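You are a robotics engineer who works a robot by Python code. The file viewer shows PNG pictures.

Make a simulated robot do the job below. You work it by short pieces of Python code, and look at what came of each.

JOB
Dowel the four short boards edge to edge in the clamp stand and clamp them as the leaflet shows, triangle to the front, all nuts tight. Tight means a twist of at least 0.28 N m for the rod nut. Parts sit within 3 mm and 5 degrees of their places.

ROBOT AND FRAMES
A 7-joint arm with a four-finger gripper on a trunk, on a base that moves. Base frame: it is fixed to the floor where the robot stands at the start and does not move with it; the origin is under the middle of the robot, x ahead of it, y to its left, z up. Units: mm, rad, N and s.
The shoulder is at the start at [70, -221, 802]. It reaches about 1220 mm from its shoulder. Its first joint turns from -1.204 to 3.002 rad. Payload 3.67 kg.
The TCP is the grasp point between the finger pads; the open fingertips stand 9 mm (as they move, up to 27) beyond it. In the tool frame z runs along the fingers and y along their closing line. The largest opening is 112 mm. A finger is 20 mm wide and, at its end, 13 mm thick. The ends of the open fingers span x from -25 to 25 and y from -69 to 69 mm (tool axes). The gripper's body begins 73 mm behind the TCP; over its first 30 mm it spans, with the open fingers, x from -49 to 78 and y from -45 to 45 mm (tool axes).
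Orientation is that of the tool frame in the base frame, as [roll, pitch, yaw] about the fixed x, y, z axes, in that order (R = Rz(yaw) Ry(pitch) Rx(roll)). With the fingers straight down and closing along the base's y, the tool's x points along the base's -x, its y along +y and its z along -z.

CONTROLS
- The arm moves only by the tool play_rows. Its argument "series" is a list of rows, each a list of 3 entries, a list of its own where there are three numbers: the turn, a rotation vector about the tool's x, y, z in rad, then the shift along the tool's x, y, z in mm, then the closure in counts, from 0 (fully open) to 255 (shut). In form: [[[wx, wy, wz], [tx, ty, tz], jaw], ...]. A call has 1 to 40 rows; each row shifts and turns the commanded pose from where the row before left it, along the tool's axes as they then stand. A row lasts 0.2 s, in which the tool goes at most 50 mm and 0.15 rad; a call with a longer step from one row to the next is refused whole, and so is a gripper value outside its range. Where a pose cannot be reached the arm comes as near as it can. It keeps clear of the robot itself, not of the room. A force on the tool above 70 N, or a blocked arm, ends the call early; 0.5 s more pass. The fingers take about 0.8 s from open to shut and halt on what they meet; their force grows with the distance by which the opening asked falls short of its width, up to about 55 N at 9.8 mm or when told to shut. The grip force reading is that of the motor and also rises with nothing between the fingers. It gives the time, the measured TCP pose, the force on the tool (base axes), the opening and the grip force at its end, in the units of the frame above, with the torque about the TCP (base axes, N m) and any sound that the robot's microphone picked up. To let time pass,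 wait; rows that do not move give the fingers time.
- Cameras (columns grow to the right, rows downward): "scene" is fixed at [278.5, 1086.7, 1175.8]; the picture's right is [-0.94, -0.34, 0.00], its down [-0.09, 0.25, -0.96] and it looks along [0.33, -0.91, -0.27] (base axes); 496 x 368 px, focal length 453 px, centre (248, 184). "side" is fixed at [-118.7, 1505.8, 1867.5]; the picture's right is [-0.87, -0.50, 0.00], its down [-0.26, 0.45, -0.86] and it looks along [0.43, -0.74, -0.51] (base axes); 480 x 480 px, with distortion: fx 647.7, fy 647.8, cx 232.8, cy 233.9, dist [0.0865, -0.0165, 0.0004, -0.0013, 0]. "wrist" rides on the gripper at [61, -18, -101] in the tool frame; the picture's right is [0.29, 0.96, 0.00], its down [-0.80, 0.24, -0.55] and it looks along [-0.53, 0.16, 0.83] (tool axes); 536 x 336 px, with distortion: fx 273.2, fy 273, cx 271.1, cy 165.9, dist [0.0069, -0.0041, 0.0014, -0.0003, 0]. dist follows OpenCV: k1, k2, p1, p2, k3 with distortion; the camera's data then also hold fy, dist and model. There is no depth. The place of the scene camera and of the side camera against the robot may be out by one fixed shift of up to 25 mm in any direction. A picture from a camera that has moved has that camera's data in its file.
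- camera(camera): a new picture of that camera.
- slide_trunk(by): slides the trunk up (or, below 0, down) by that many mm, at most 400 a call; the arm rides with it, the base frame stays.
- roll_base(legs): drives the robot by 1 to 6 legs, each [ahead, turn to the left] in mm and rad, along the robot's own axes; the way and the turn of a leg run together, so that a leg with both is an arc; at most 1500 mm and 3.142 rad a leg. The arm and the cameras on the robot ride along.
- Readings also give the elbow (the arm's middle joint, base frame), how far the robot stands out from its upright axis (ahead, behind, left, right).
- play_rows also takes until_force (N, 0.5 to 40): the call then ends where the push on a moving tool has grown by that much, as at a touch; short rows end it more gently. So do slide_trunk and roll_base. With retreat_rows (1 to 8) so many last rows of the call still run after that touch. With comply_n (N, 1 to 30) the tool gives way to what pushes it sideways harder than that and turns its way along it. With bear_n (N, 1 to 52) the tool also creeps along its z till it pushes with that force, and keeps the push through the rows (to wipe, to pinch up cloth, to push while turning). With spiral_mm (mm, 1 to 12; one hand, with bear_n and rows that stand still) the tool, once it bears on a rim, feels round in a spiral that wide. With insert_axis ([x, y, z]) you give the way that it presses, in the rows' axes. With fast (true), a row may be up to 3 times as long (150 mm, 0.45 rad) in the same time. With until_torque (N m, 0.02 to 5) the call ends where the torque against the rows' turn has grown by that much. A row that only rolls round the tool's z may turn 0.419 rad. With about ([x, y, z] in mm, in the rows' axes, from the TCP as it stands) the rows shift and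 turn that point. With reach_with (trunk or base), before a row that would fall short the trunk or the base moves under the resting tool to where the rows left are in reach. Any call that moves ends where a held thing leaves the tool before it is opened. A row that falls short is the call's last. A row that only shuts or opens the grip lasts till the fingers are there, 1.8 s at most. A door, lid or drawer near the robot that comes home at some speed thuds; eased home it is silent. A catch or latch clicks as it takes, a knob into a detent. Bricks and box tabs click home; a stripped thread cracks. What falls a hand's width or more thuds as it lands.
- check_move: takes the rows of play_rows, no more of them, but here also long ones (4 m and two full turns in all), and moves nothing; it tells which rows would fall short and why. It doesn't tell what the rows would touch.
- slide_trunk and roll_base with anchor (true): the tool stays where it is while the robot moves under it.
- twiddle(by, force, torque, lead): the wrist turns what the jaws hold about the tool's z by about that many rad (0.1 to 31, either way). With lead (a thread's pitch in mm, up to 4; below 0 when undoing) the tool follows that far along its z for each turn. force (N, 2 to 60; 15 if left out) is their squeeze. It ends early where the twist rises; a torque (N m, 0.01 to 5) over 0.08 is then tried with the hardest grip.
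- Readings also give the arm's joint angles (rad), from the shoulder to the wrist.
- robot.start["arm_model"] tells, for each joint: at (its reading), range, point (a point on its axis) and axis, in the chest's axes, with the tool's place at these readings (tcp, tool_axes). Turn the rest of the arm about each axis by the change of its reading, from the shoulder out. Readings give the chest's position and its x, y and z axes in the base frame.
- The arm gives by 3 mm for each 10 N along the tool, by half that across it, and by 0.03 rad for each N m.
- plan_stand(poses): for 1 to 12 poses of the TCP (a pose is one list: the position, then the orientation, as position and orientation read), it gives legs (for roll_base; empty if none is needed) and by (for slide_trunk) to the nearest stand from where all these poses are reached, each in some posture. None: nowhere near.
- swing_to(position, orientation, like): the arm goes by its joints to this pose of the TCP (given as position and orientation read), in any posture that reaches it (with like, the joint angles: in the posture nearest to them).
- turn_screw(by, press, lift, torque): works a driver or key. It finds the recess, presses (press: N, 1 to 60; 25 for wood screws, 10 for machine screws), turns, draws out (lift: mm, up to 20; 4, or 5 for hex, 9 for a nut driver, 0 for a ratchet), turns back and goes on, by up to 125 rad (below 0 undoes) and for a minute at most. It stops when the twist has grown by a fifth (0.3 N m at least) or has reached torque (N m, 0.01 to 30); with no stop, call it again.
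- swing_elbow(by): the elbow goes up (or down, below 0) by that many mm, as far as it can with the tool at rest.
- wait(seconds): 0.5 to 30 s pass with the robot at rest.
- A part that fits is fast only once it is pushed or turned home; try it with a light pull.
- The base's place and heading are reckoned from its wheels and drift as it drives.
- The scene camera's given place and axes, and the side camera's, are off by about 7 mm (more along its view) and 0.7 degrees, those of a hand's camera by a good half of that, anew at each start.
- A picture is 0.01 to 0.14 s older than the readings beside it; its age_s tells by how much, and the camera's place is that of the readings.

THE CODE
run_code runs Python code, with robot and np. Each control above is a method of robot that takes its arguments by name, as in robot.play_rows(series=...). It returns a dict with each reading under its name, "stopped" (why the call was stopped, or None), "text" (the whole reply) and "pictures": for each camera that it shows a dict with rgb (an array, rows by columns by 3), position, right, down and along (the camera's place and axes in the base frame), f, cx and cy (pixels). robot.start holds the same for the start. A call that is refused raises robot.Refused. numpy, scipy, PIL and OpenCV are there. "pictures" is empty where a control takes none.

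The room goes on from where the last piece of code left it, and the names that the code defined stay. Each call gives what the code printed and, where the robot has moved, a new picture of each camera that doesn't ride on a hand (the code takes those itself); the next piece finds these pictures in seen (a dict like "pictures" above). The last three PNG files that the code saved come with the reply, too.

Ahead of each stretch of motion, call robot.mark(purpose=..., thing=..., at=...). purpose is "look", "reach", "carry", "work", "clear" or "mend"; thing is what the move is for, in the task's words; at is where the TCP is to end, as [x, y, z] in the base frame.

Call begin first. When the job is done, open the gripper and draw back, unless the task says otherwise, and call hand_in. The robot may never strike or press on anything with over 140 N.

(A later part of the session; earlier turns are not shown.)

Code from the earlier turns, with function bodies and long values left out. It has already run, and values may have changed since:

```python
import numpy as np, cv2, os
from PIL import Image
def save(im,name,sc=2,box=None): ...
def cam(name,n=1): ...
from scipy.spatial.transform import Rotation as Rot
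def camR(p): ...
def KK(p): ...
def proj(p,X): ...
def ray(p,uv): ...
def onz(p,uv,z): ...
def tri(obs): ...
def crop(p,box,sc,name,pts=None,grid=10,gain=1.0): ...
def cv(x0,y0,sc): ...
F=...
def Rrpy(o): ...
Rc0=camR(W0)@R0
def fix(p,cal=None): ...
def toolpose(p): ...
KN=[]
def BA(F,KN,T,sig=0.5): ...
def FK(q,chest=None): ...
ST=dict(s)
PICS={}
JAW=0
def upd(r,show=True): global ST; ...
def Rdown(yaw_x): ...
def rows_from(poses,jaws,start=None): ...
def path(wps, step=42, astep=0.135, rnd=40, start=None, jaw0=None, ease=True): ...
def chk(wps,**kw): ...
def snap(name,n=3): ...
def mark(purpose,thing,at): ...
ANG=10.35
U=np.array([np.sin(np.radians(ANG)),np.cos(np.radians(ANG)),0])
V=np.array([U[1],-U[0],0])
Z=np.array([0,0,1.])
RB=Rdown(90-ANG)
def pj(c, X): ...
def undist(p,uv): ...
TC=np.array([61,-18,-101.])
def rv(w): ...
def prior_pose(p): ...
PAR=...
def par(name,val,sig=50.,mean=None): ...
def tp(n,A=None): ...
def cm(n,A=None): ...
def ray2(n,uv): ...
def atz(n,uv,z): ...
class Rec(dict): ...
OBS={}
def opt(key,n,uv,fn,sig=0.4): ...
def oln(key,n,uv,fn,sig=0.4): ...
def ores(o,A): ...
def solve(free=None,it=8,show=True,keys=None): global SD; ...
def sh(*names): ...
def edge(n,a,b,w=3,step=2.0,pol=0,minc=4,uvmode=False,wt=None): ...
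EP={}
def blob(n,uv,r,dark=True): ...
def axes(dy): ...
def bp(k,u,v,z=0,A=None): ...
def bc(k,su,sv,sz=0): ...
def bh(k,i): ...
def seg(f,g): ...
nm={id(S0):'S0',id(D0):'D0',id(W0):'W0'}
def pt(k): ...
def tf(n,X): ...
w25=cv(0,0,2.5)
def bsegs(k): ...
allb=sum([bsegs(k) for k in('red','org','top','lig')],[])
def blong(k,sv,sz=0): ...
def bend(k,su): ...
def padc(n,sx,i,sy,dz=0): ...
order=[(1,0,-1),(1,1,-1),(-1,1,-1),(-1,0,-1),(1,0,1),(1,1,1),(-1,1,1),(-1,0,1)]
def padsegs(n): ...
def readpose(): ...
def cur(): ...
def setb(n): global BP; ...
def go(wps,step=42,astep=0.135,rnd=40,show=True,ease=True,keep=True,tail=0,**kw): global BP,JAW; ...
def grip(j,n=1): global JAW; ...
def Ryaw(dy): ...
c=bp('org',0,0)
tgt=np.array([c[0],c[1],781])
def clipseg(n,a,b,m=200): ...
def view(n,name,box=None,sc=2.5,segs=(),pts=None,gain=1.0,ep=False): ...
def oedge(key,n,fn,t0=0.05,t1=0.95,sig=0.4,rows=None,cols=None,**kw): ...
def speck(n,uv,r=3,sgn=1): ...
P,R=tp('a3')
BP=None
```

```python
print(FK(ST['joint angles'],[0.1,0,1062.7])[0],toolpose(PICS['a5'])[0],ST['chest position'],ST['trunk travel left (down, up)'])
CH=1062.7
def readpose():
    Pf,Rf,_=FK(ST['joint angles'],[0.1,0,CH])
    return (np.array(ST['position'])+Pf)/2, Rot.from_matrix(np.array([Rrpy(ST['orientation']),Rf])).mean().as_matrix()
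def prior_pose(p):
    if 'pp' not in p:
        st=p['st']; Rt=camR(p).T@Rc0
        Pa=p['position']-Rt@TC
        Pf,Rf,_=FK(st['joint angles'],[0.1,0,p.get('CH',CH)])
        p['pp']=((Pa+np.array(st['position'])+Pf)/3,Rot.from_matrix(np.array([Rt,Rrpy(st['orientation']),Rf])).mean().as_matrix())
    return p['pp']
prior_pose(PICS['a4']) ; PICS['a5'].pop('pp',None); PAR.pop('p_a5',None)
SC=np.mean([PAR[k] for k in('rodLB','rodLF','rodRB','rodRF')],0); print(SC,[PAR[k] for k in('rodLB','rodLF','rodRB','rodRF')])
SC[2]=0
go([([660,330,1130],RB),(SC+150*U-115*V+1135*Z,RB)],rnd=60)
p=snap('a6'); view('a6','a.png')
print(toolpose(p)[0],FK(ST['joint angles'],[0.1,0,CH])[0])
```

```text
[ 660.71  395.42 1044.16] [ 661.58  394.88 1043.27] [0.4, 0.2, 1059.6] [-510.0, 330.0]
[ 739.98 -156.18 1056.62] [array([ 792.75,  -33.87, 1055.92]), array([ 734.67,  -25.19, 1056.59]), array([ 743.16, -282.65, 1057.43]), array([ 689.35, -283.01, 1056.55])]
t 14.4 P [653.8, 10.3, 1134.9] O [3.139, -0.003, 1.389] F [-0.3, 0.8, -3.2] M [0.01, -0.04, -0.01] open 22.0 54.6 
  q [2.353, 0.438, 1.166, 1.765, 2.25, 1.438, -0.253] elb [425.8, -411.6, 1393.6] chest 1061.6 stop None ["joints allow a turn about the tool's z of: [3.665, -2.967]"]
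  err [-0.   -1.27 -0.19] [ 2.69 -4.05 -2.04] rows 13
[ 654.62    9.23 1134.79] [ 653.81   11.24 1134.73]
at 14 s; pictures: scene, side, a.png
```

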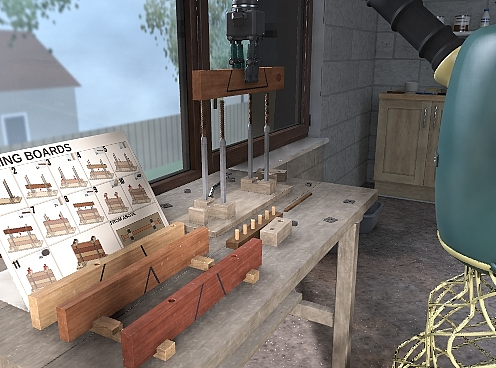

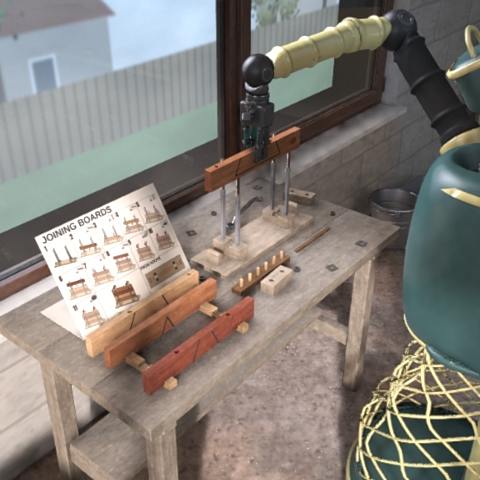

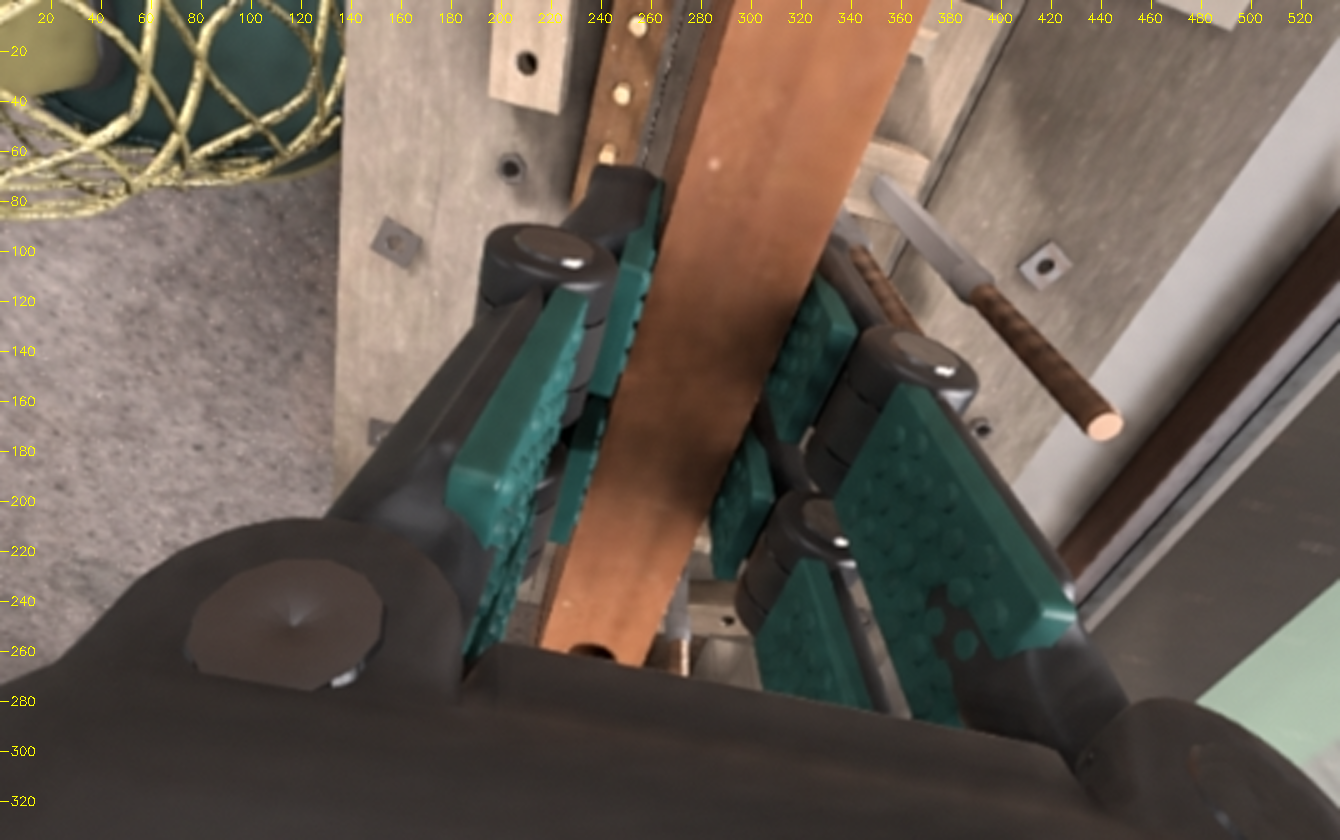

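```python
def fixedsnap(n,k=4):
    for c,pre in(('scene','S'),('side','D')):
        p=cam(c,k); p['name']=c; PICS[pre+n]=p
fixedsnap('6')
par('st',[SC[0],SC[1],0],[20,20,20]); par('rod',[129,28,1056,958,774],[8,4,5,8,8]); par('rr',[5,8],[1,2])
def sp(u,v,z,A=None):
    A=A or PAR; c=A['st'];uu,vv=axes(c[2]); return np.array([c[0],c[1],z])+u*uu+v*vv
RODS={'LB':(1,1),'LF':(1,-1),'RB':(-1,1),'RF':(-1,-1)}
def rodp(k,iz,dz=0): return lambda A: sp(RODS[k][0]*A['rod'][0],RODS[k][1]*A['rod'][1],A['rod'][iz]+dz,A)
def sil(n,fa,fb,fr,side):
    def f(A):
        a,b=fa(A),fb(A); C=cm(n,A)[0]; ax=(b-a)/np.linalg.norm(b-a); d=C-a; d-=ax*(d@ax); L=np.linalg.norm(d); d/=L; r=fr(A)
        o=r*(d*r/L+side*np.cross(ax,d)*np.sqrt(1-(r/L)**2)); return a+o,b+o
    return f
for k in RODS:
    for p,uv in F['rod'+k]: opt('rod'+k+nm[id(p)],nm[id(p)],uv,rodp(k,2),0.6)
for k in('LF','RF'):
    for p,uv in F['rod'+k+'b']: opt('rod'+k+'b'+nm[id(p)],nm[id(p)],uv,rodp(k,4),0.8)
for p,uv in F['rodLFs']: opt('rodLFs'+nm[id(p)],nm[id(p)],uv,rodp('LF',3),0.8)
c,ax=blob('a6',w25(1105,426),6.5,dark=False); print(c,ax); opt('LBa6','a6',c,rodp('LB',2),0.4)
opt('wAa6','a6',w25(396,243),pt('wA'),0.6);opt('wCa6','a6',w25(1046,266),pt('wC'),0.6);opt('nAa6','a6',w25(511,168),pt('nutA'),0.8);opt('nBa6','a6',w25(981,429),pt('nutB'),0.8)
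opt('c1ba6','a6',blob('a6',w25(527,63),4.3)[0],pt('caul1b'),0.4)
solve(); sh('he','st','rod','p_a6','wA','wC','nutA','nutB','caul1b')
def rodsegs(n): return [sil(n,rodp(k,a),rodp(k,b),(lambda i:lambda A:A['rr'][i])(i),sd)(PAR) for k in RODS for a,b,i in((4,3,1),(3,2,0)) for sd in(1,-1)]
view('a6','a.png',(250,0,500,290),4.5,segs=rodsegs('a6'))
view('S6','b.png',(170,50,310,240),7,segs=rodsegs('S6'))
view('D6','c.png',(180,120,330,290),8,segs=rodsegs('D6'))
```

```text
[441.73 170.32] (9.80194091796875, 14.172707557678223)
  res kn17 [-1.3  0.4]
  res r1a1 [-1.5  0.7]
  res e2 (np.float64(0.84), np.float64(0.45))
  res pada2(-1, 0, 1) [-0.3  1.3]
he [-5.04  0.21  3.16 -4.37  3.03  3.75] +- [0.33 0.25 0.64 1.35 1.48 1.42]
st [ 739.57 -158.3     2.9 ] +- [1.42 2.2  7.3 ]
rod [ 130.14   29.55 1056.21  953.89  774.63] +- [1.52 0.56 1.36 2.06 2.04]
p_a6 [ 0.18  0.17  0.03  0.14 -0.08 -0.07] +- [0.55 0.57 0.57 1.23 1.2  1.26]
wA [ 450.72 -130.82  721.11] +- [0.92 1.27 1.55]
wC [954.66 -94.04 719.33] +- [2.03 2.   2.41]
nutA [540.11 -64.14 724.61] +- [1.16 1.71 1.81]
nutB [ 955.92 -246.87  723.95] +- [2.76 3.62 3.15]
caul1b [557.95   8.75 754.01] +- [0.86 1.01 1.52]
at 14 s; pictures: a.png, b.png, c.png
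```

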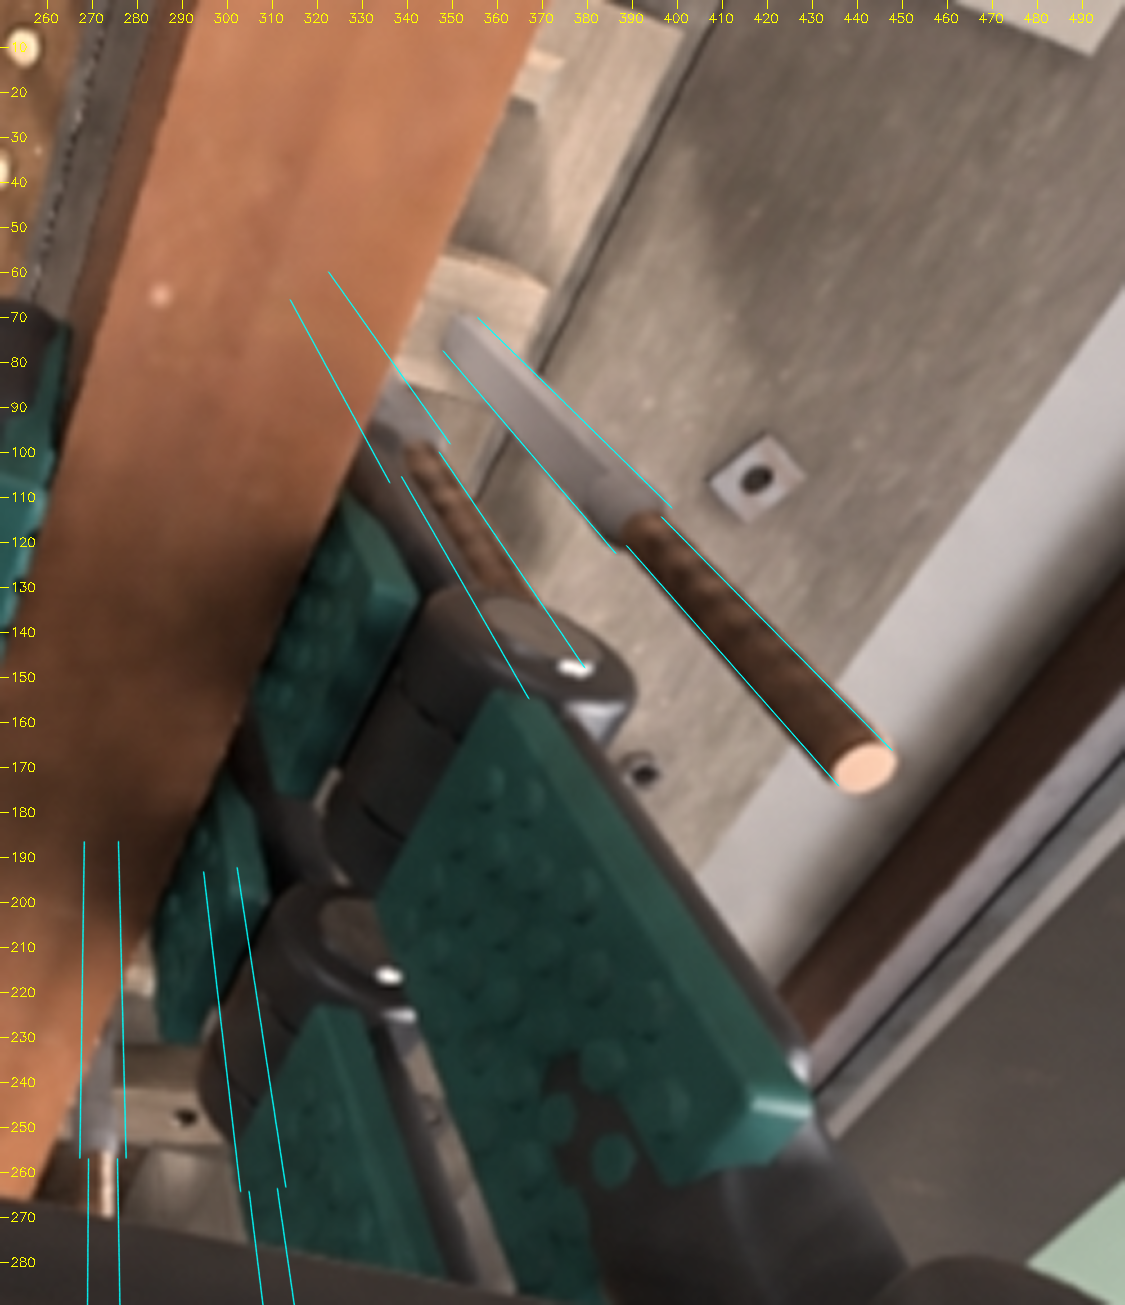

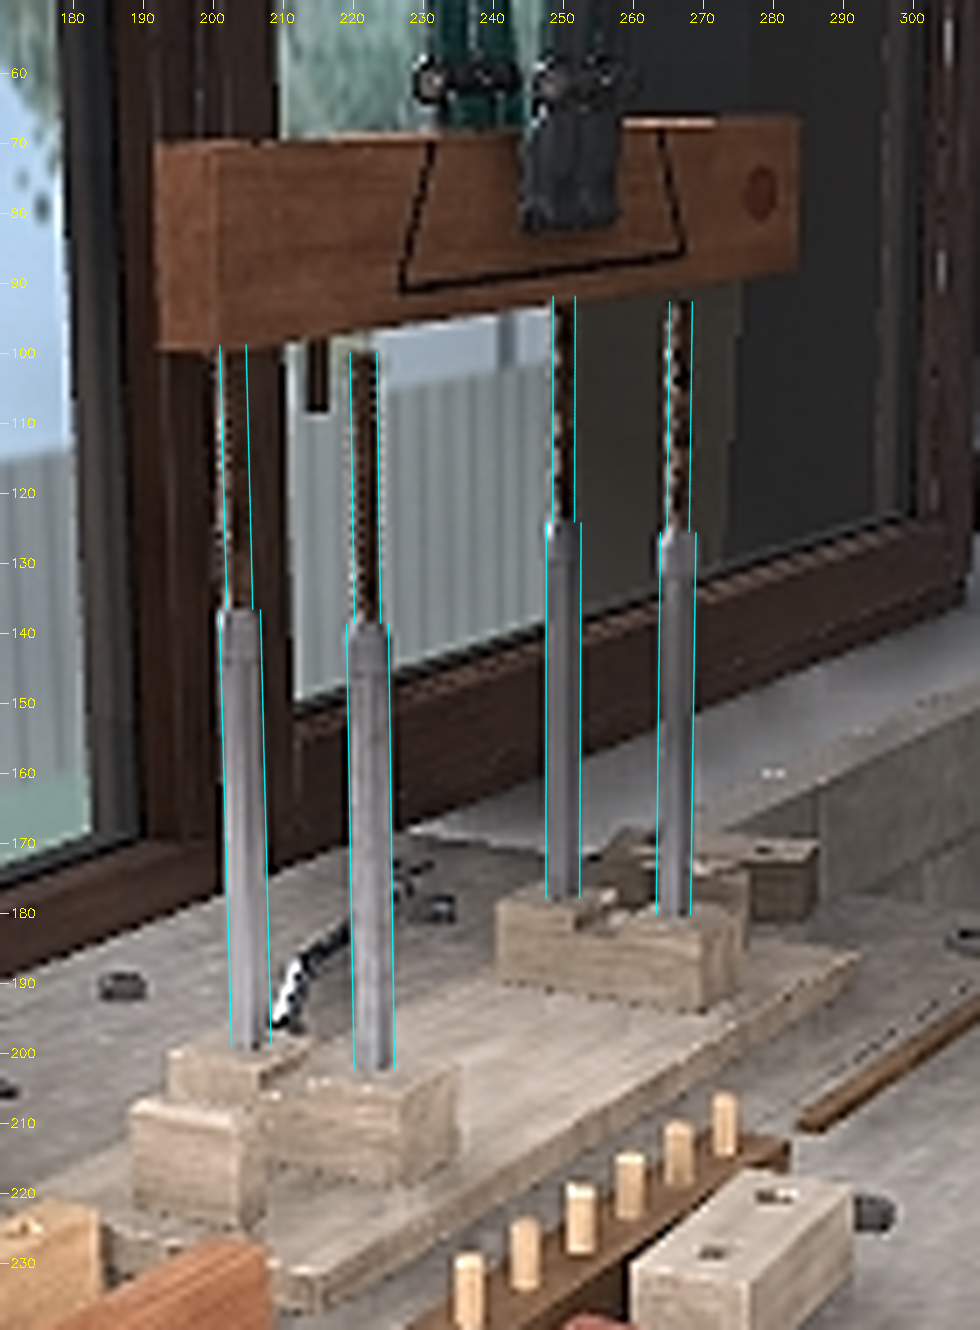

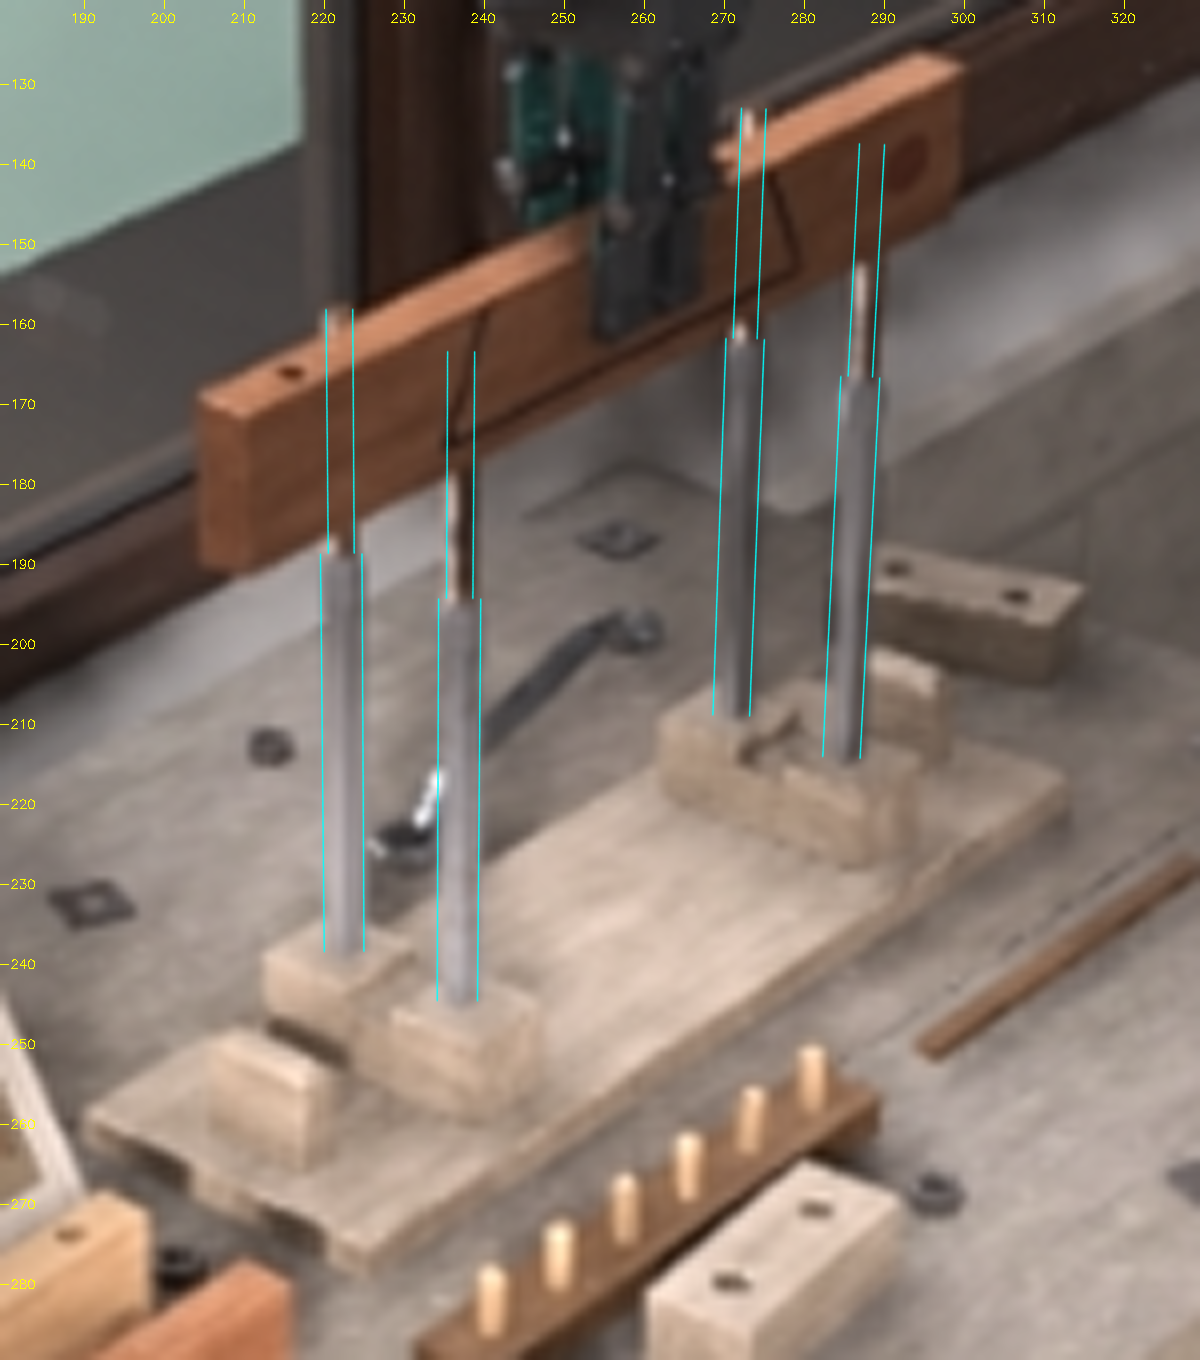

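```python
def orod(n,k,part,t0=0.1,t1=0.9,sig=0.4,sides=(1,-1),**kw):
    a,b,i={'s':(4,3,1),'t':(3,2,0)}[part]
    for sd in sides: oedge('rod%s%s%s%d'%(n,k,part,sd),n,sil(n,rodp(k,a),rodp(k,b),(lambda i:lambda A:A['rr'][i])(i),sd),t0,t1,sig,**kw)
orod('a6','LB','t',w=2);orod('a6','LB','s',0.1,0.8,w=2);orod('a6','LF','t',0.1,0.55,w=2.5)
for k in RODS: orod('D6',k,'s',0.1,0.8,w=1.5,sig=.5); orod('S6',k,'s',0.1,0.8,w=1.5,sig=.5)
par('hold1',[1.55,0,-4.35,0,0,0],[.5,.2,.5,3,2,1.5])
def hp(n,h,u,v,z):   # board point (u along, v away, z up from top) held in tool; su.. callable
    def f(A):
        H=A[h]; uu,vv,zz=[x(A) if callable(x) else x for x in(u,v,z)]
        return H[:3]+rv(H[3:])@np.array([uu,vv,-zz])
    return tf(n,f)
def hc(n,h,su,sv,sz): return hp(n,h,lambda A:su*A['bd'][1]/2,lambda A:sv*A['bd'][2]/2,lambda A:-sz*A['bd'][3])
def hsegs(n,h): 
    E=[((1,-1,0),(-1,-1,0)),((1,1,0),(-1,1,0)),((1,-1,1),(-1,-1,1)),((1,-1,0),(1,-1,1)),((1,1,0),(1,1,1)),((-1,-1,0),(-1,-1,1)),((1,1,0),(1,-1,0)),((1,1,1),(1,-1,1)),((-1,1,0),(-1,-1,0))]
    return [seg(hc(n,h,*a),hc(n,h,*b)) for a,b in E]
hs=hsegs('a6','hold1')
for i in(2,4,5,7): oedge('hS6%d'%i,'S6',hs[i],0.1,0.9,w=2.5,sig=.4)
oedge('hS61','S6',hs[1],0.02,0.3,w=2.5,sig=.5)
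for i in(2,4,5,7,6,8): oedge('hD6%d'%i,'D6',hs[i],0.1,0.9,w=2.5,sig=.5)
oedge('hD61','D6',hs[1],0.02,0.35,w=2.5);oedge('hD61b','D6',hs[1],0.75,0.98,w=2.5)
oedge('ha6','a6',hs[1],0,1,rows=(3,90),w=4)
solve(); sh('he','st','rod','rr','hold1','bd','p_a6','scene','side')
setb('a6')
tgt=sp(0,0,1128)
go([(tgt,Ryaw(PAR['st'][2]))])
p=snap('a7'); fixedsnap('7'); view('a7','a.png',segs=rodsegs('a7'))
view('S7','b.png',(170,30,310,240),6,segs=rodsegs('S7')+[f(PAR) for f in hsegs('a7','hold1')])
```

```text
no edge hD67
  res kn17 [-1.4  0.5]
  res r1a1 [-1.5  0.7]
  res e2 (np.float64(0.84), np.float64(0.43))
  res pada2(-1, 0, 1) [-0.3  1.3]
  res roda6LFt1 (np.float64(-1.8), np.float64(1.62))
  res rodD6LFs1 (np.float64(-0.4), np.float64(0.81))
  res rodD6RFs1 (np.float64(-1.54), np.float64(0.11))
  res hS67 [-0.1 -0.2  2.3]
  res hD65 (np.float64(-0.19), np.float64(0.87))
he [-4.97  0.34  3.16 -3.73  4.    3.71] +- [0.3  0.22 0.54 1.2  1.23 1.32]
st [ 738.69 -158.06    1.32] +- [1.09 1.81 5.29]
rod [ 130.35   29.47 1056.99  954.29  775.06] +- [1.17 0.23 1.03 1.91 1.8 ]
rr [5.19 7.76] +- [0.12 0.16]
hold1 [ 1.87 -0.   -4.35 -0.35 -1.06  0.51] +- [0.45 0.15 0.42 2.95 1.59 1.31]
bd [785.19 400.91  22.16  59.23] +- [0.69 0.74 0.11 0.46]
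p_a6 [ 0.53  0.38 -0.05 -0.61  0.49 -0.51] +- [0.5  0.55 0.5  1.07 1.15 1.17]
scene [ -4.66  -1.26  -1.33   7.98 -10.57  -3.52] +- [1.5  1.54 1.65 1.67 1.53 1.24]
side [ -0.35   0.74 -13.53  -4.31  -6.19  -2.21] +- [2.93 2.71 3.29 1.8  1.64 1.3 ]
t 16.9 P [739.6, -156.9, 1127.0] O [-3.139, 0.006, 1.396] F [0.0, 0.7, -3.1] M [0.01, 0.01, 0.01] open 22.0 55.1 
  q [2.316, 0.63, 1.084, 1.656, 2.149, 1.538, -0.529] elb [404.3, -502.2, 1348.1] chest 1061.6 stop None ["joints allow a turn about the tool's z of: [4.014, -2.618]"]
  err [ 0.19  1.58 -0.12] [-4.76  2.91  4.42] rows 7
at 17 s; pictures: scene, side, a.png, b.png
```

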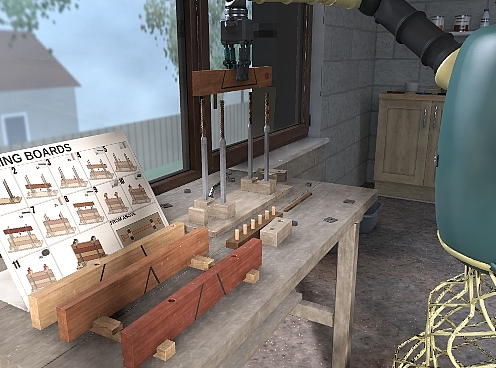

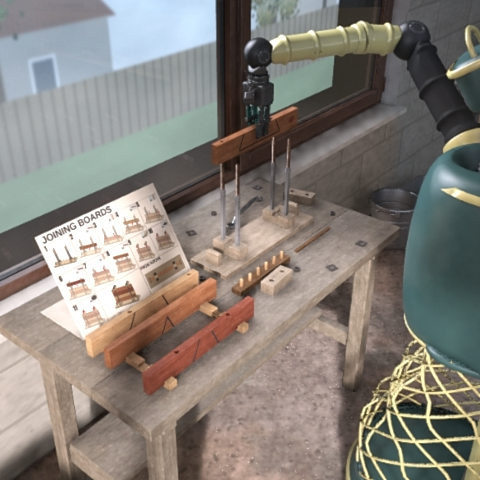

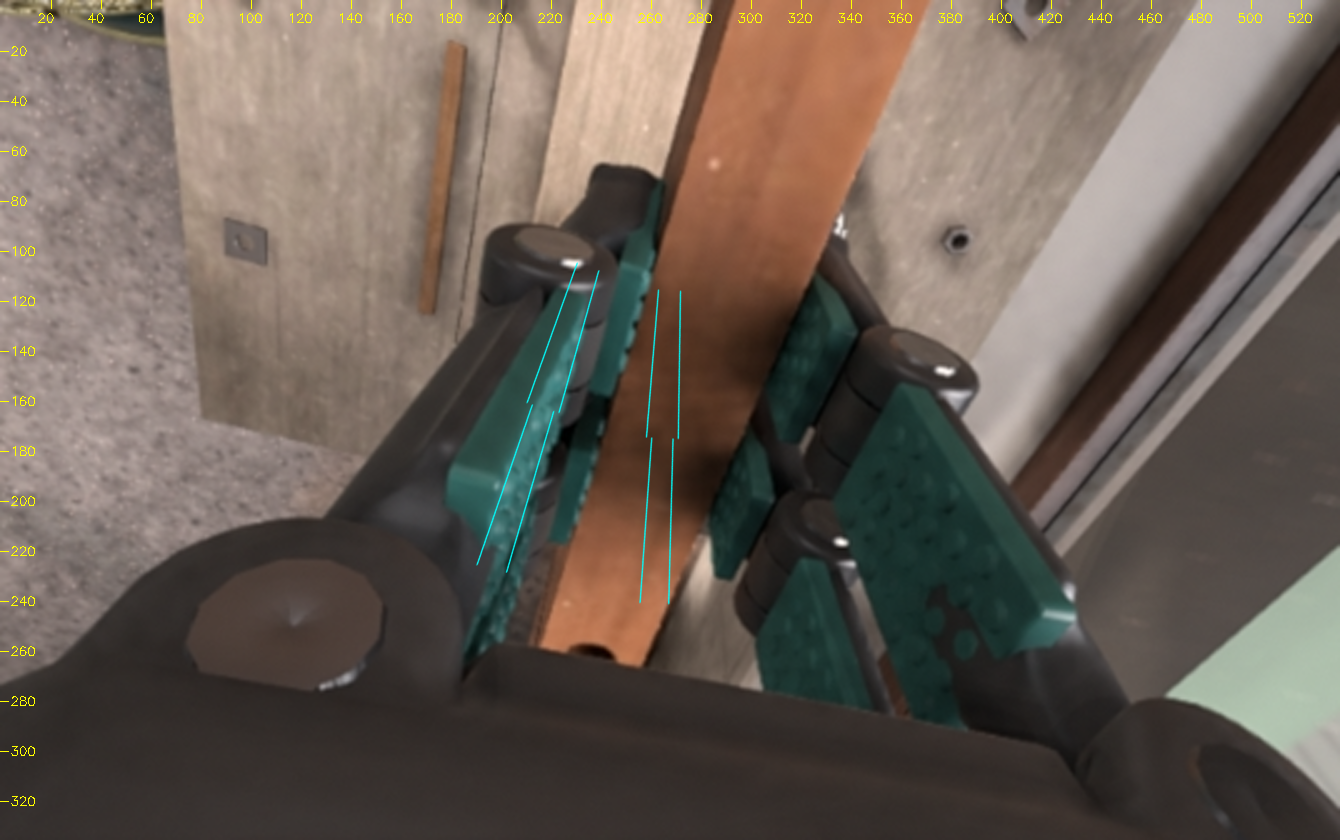

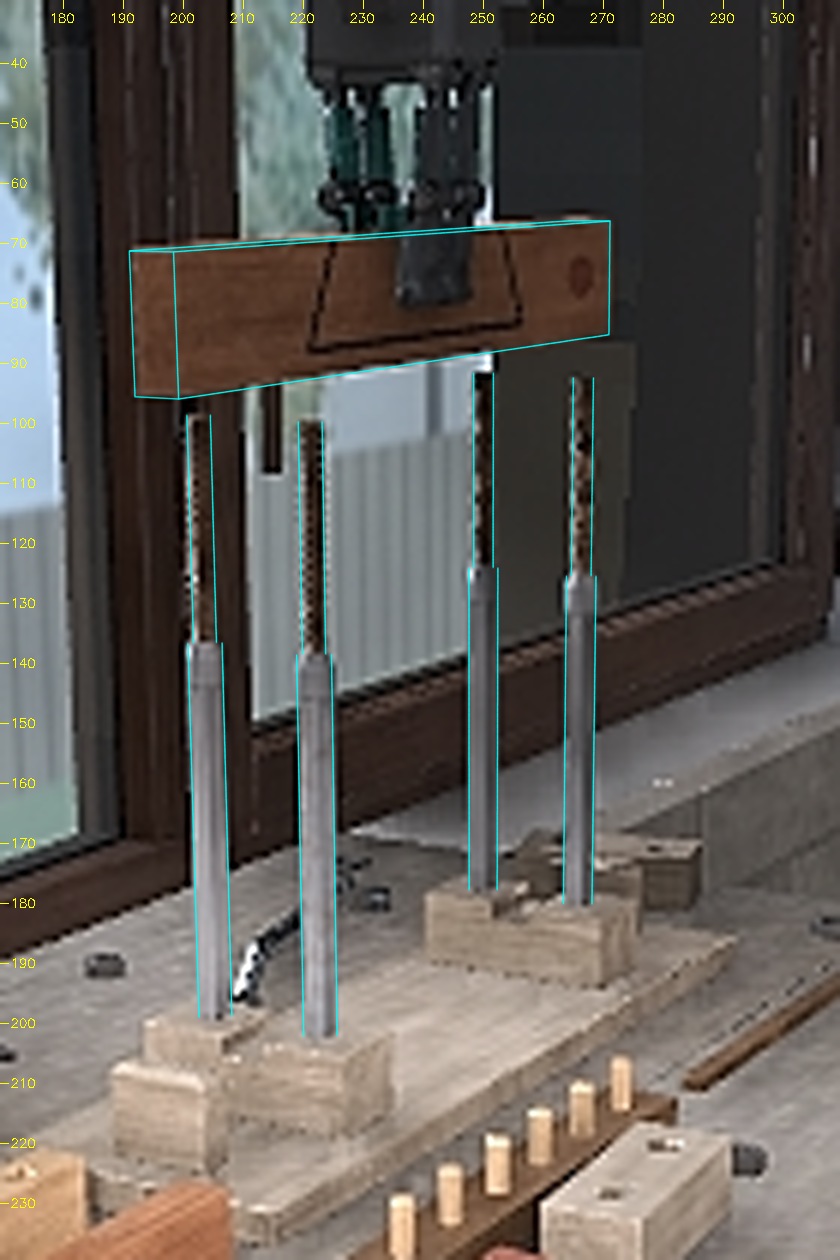

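```python
for k in ['roda6LFt1','rodD6LFs1','rodD6RFs1','hS67']: OBS.pop(k,None)
opt('wBa7','a7',w25(245,241),pt('wB'),0.6); opt('nBa7','a7',w25(958,240),pt('nutB'),0.7)
hs=hsegs('a7','hold1')
for i in(2,4,5,7): oedge('hS7%d'%i,'S7',hs[i],0.1,0.9,w=2,sig=.4)
for i in(2,4,5,7,6,8): oedge('hD7%d'%i,'D7',hs[i],0.1,0.9,w=2,sig=.5)
oedge('hD71','D7',hs[1],0.02,0.35,w=2);oedge('hD71b','D7',hs[1],0.75,0.98,w=2)
par('pl',[240,65,740],[20,10,8]); par('ft',[20,45,11.5,765],[5,5,2,5]); par('es',[201,217,20,775],[5,6,5,6])
def plc(su,sv): return lambda A: sp(su*A['pl'][0],sv*A['pl'][1],A['pl'][2],A)
d7=cv(180,120,8); s7=cv(170,50,7); a6c=cv(250,0,4.5)
opt('pl1','D6',d7(83,1120),plc(1,1),1);opt('pl2','D6',d7(363,1248),plc(1,-1),1);opt('pl3','D6',d7(1069,776),plc(-1,-1),1)
opt('pl4','S6',s7(861,955),plc(-1,-1),1);opt('pl5','S6',s7(308,1283),plc(1,-1),1)
opt('pl6','a1',w25(552,518),plc(1,-1),1);opt('pl7','a1',w25(649,646),plc(1,1),1);opt('pl8','a6',a6c(684,35),plc(1,1),1)
solve(); sh('st','rod','pl','p_a7')
def boxsegs(u0,u1,v0,v1,z0,z1):
    c=lambda u,v,z: sp(u,v,z); o=[]
    for z in(z0,z1): o+=[(c(u0,v0,z),c(u1,v0,z)),(c(u1,v0,z),c(u1,v1,z)),(c(u1,v1,z),c(u0,v1,z)),(c(u0,v1,z),c(u0,v0,z))]
    return o+[(c(u,v,z0),c(u,v,z1)) for u in(u0,u1) for v in(v0,v1)]
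pl=PAR['pl']; 
crop(PICS['S7'],(175,160,300,240),11,'a.png',gain=1.2)
crop(PICS['D7'],(185,190,320,285),10,'b.png',gain=1.2)
view('a1','c.png',(170,190,280,280),10,segs=boxsegs(-pl[0],pl[0],-pl[1],pl[1],pl[2],pl[2]))
```

```text
no edge hD71b
  res kn12 [-0.4 -1.1]
  res kn17 [-1.3  0.6]
  res r1a1 [-1.5  0.7]
  res e2 (np.float64(0.84), np.float64(0.43))
  res pada2(-1, 0, 1) [-0.3  1.3]
  res hD65 (np.float64(-0.07), np.float64(0.87))
  res pl5 [ 1.5 -0.1]
  res pl6 [-0.2  3.5]
st [ 738.78 -158.01    2.29] +- [0.88 1.52 4.17]
rod [ 130.59   30.04 1056.58  954.22  774.9 ] +- [0.97 0.23 0.92 1.87 1.69]
pl [240.69  74.79 731.96] +- [1.42 1.04 1.55]
p_a7 [-0.4  -0.29  0.23 -0.12  0.23  0.1 ] +- [0.49 0.55 0.47 1.15 1.19 1.16]
at 17 s; pictures: a.png, b.png, c.png
```

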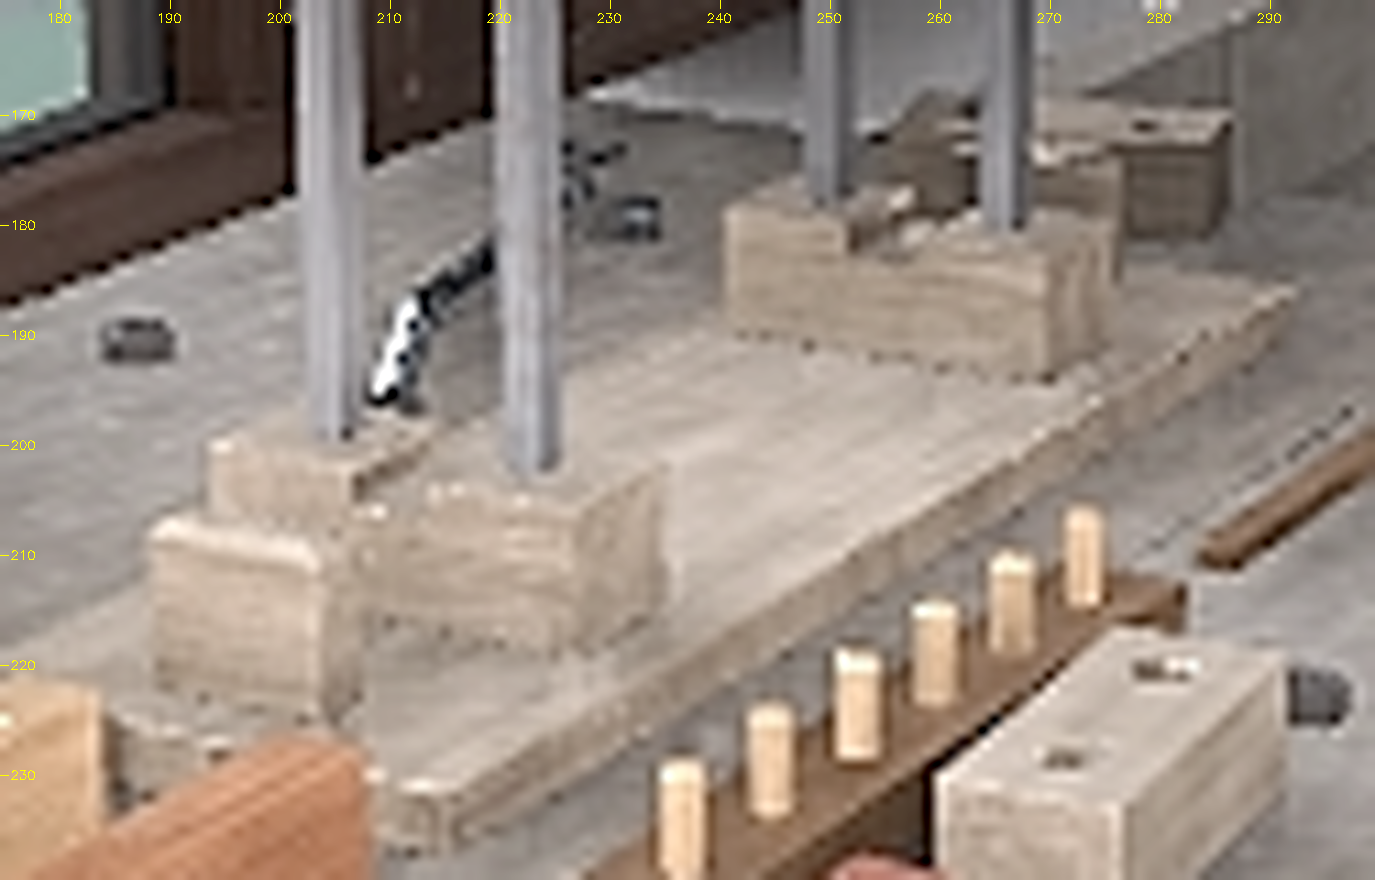

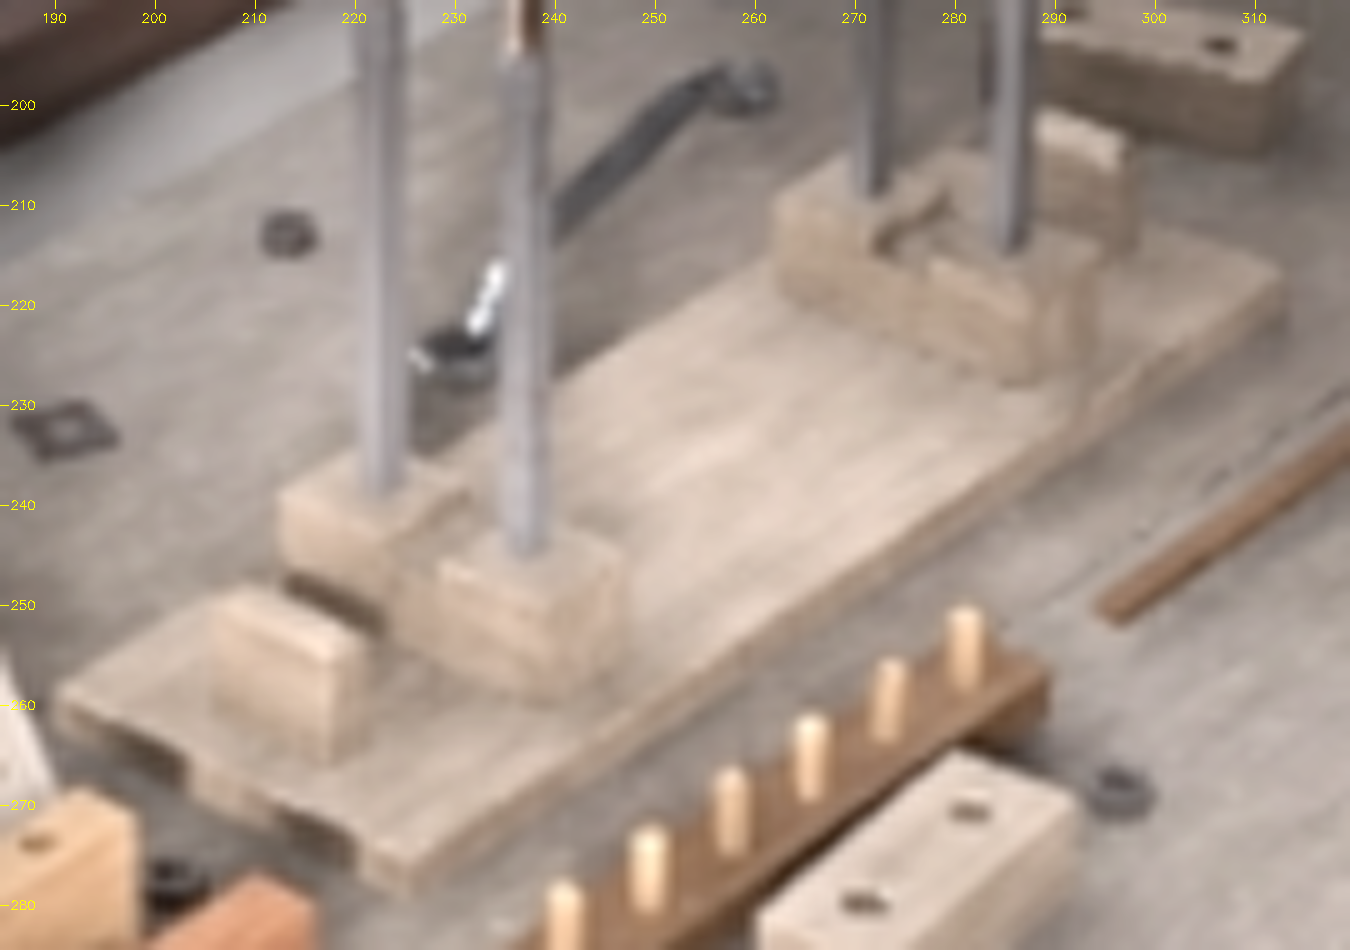

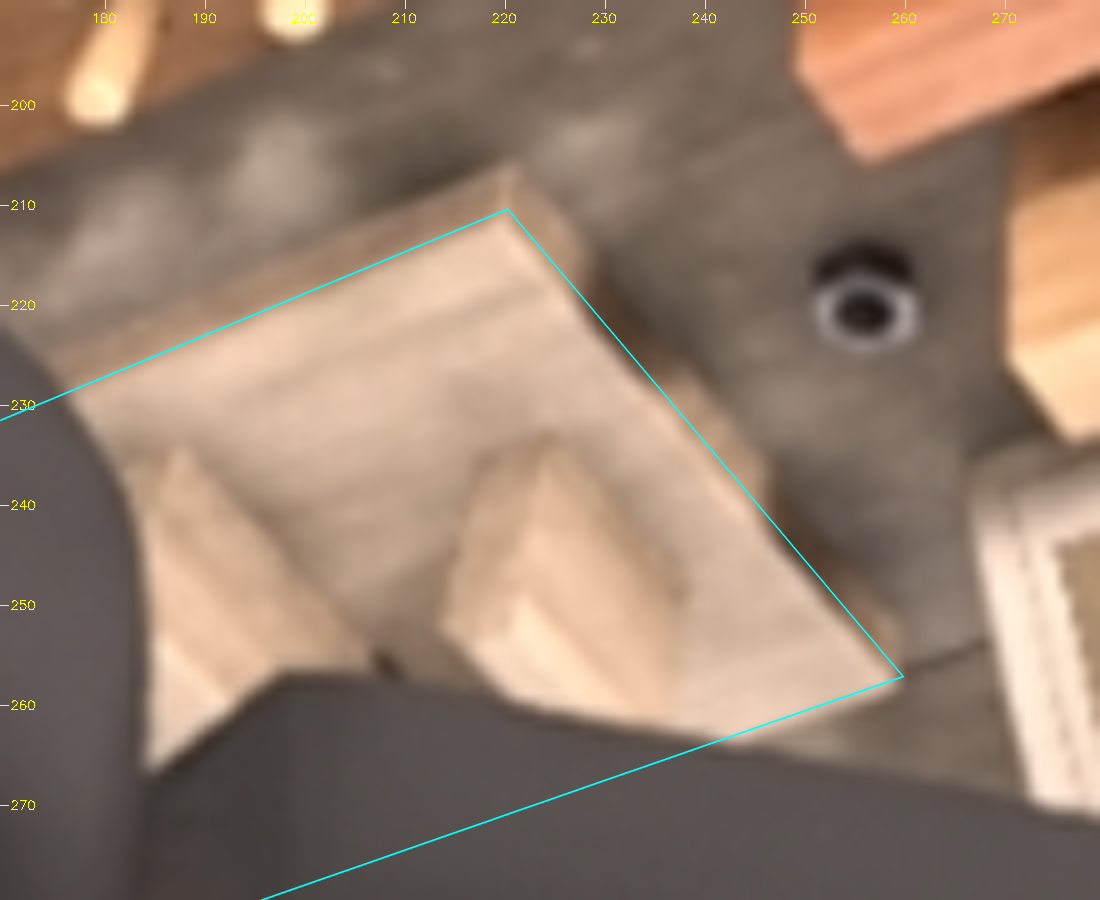

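```python
opt('pl6','a1',cv(170,190,10)(505,215),plc(1,-1),1)
oedge('ple1','a7',seg(plc(1,-1),plc(-1,-1)),0,1,rows=(4,82),w=2.5,sig=.4)
oedge('ple2','a6',seg(plc(1,1),plc(-1,1)),0,1,rows=(12,62),w=2.5,sig=.4)
solve(show=1.2); sh('st','rod','pl','p_a7','hold1')
def segdist(a,b,c,d):
    t=np.linspace(0,1,60)[:,None]; X=a+(b-a)*t; e=d-c; s_=np.clip((X-c)@e/(e@e),0,1); return np.linalg.norm(X-(c+s_[:,None]*e),axis=1).min()
def armclear(q=None):
    _,_,pts=FK(q if q is not None else ST['joint angles'],[0.1,0,CH])
    return {k:round(segdist(pts[3],pts[5],rodp(k,4)(PAR),rodp(k,2)(PAR))) for k in RODS}
def boardpose(h,c_u,c_v,ztop,dyaw):
    # tool pose that puts the held board's top centre at the stand point
    H=PAR[h]; Rb=Ryaw(dyaw); R=Rb@rv(H[3:]).T
    return sp(c_u,c_v,ztop)-R@H[:3],R
setb('a7')
Pg,Rg=boardpose('hold1',0,0,823,PAR['st'][2]); print(Pg)
go([(Pg+[0,0,110],Rg)],step=40)
print(armclear())
p=snap('a8'); fixedsnap('8'); view('a8','a.png',segs=rodsegs('a8'))
```

```text
st [ 738.02 -156.5    -1.52] +- [0.69 1.08 3.26]
rod [ 129.69   30.09 1057.13  954.52  775.69] +- [0.75 0.23 0.82 1.85 1.62]
pl [239.26  74.6  733.55] +- [1.2  0.6  1.45]
p_a7 [-0.31 -0.4   0.21 -0.28 -0.15  0.1 ] +- [0.49 0.55 0.47 1.15 1.16 1.16]
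hold1 [ 1.6  -0.06 -4.39  0.61 -0.63  0.42] +- [0.44 0.15 0.41 2.93 1.46 1.23]
[ 737.8  -158.08  818.61]
t 18.8 P [738.2, -157.6, 928.4] O [3.141, -0.007, 1.388] F [0.1, 0.5, -3.1] M [-0.01, 0.01, 0.02] open 22.0 55.1 
  q [2.143, 0.66, 0.974, 1.81, 1.97, 1.269, -0.436] elb [444.5, -518.2, 1276.2] chest 1061.7 stop None ["joints allow a turn about the tool's z of: [4.014, -2.618]"]
  err [-0.1   0.87  0.19] [ 5.27 -0.18 -0.25] rows 7
{'LB': 164, 'LF': 164, 'RB': 146, 'RF': 129}
at 19 s; pictures: scene, side, a.png
```

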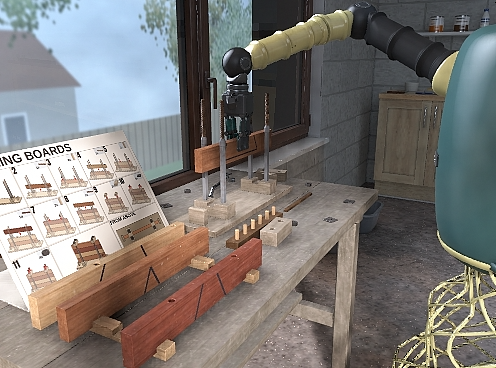

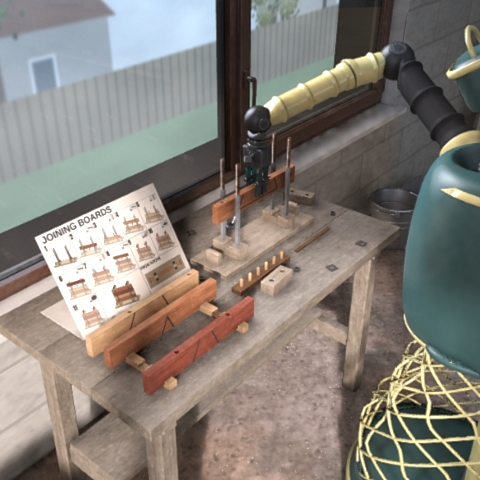

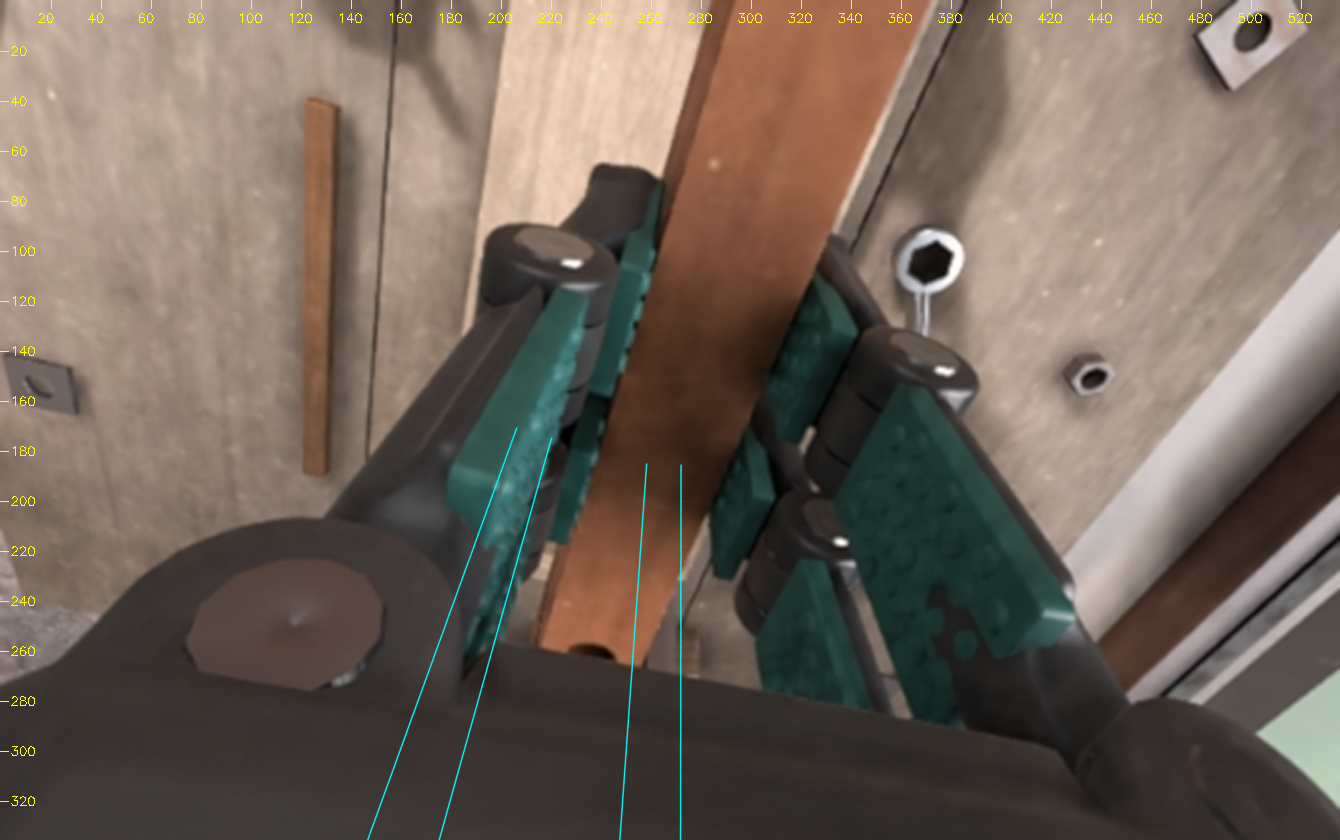

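```python
opt('wBa8','a8',w25(38,385),pt('wB'),0.7); opt('nBa8','a8',w25(1092,376),pt('nutB'),1.0); opt('wCa8','a8',w25(1252,31),pt('wC'),0.8)
oedge('ple3','a8',seg(plc(1,-1),plc(-1,-1)),0,1,rows=(4,88),w=3,sig=.4)
oedge('ple4','a8',seg(plc(1,1),plc(-1,1)),0,1,rows=(4,60),w=2.5,sig=.4)
hs=hsegs('a8','hold1')
for i in(4,5,7): oedge('hS8%d'%i,'S8',hs[i],0.1,0.9,w=2,sig=.4)
oedge('hS82','S8',hs[2],0.35,0.65,w=2)
solve(show=1.2); sh('st','rod','pl','p_a8','hold1','he')
mark('carry','bottom board',Pg)
upd(robot.swing_elbow(by=140)); BP=None
print(armclear(),cur()[0])
Pg,Rg=boardpose('hold1',0,0,823,PAR['st'][2]); print(Pg)
go([(Pg+[0,0,22],Rg)],step=30)
print(armclear())
p=snap('a9'); fixedsnap('9'); 
view('a9','a.png',segs=rodsegs('a9')+[seg(plc(1,-1),plc(-1,-1))(PAR),seg(plc(1,1),plc(-1,1))(PAR)])
crop(PICS['S9'],(175,130,300,240),10,'b.png',gain=1.2)
crop(PICS['D9'],(185,170,320,285),10,'c.png',gain=1.2)
```

```text
no edge hS85
st [ 738.07 -156.76   -0.68] +- [0.51 0.86 2.68]
rod [ 129.88   30.06 1057.3   954.62  775.75] +- [0.65 0.22 0.75 1.83 1.55]
pl [239.42  74.97 733.65] +- [1.13 0.38 1.38]
p_a8 [ 0.06  0.09 -0.24  0.19 -0.16  0.04] +- [0.44 0.5  0.45 1.19 1.15 1.16]
hold1 [ 1.61 -0.07 -4.41  0.59 -0.72  0.45] +- [0.43 0.15 0.41 2.92 1.4  1.2 ]
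he [-4.96  0.23  3.23 -3.5   3.23  3.87] +- [0.29 0.2  0.52 1.13 1.12 1.2 ]
t 20.4 P [737.9, -157.6, 928.0] O [-3.14, -0.007, 1.388] F [0.2, 0.6, -2.4] M [-0.01, 0.02, 0.04] open 22.0 54.6 
  q [2.442, 0.365, 0.483, 1.81, 2.403, 0.923, -0.707] elb [414.1, -392.6, 1416.4] chest 1061.3 stop None []
{'LB': 164, 'LF': 164, 'RB': 163, 'RF': 157} [ 737.6  -156.79  929.15]
[ 737.85 -158.35  818.59]
t 21.7 P [738.7, -159.6, 839.4] O [3.137, 0.002, 1.388] F [-0.1, -0.3, -3.0] M [-0.02, -0.01, 0.01] open 22.0 54.7 
  q [2.33, 0.337, 0.445, 1.822, 2.325, 0.794, -0.653] elb [453.3, -375.9, 1380.5] chest 1062.9 stop None ["joints allow a turn about the tool's z of: [4.014, -2.618]"]
  err [ 1.06 -0.76 -0.7 ] [-3.16 -2.66 -2.85] rows 4
{'LB': 134, 'LF': 135, 'RB': 121, 'RF': 102}
at 22 s; pictures: scene, side, a.png, b.png, c.png
```

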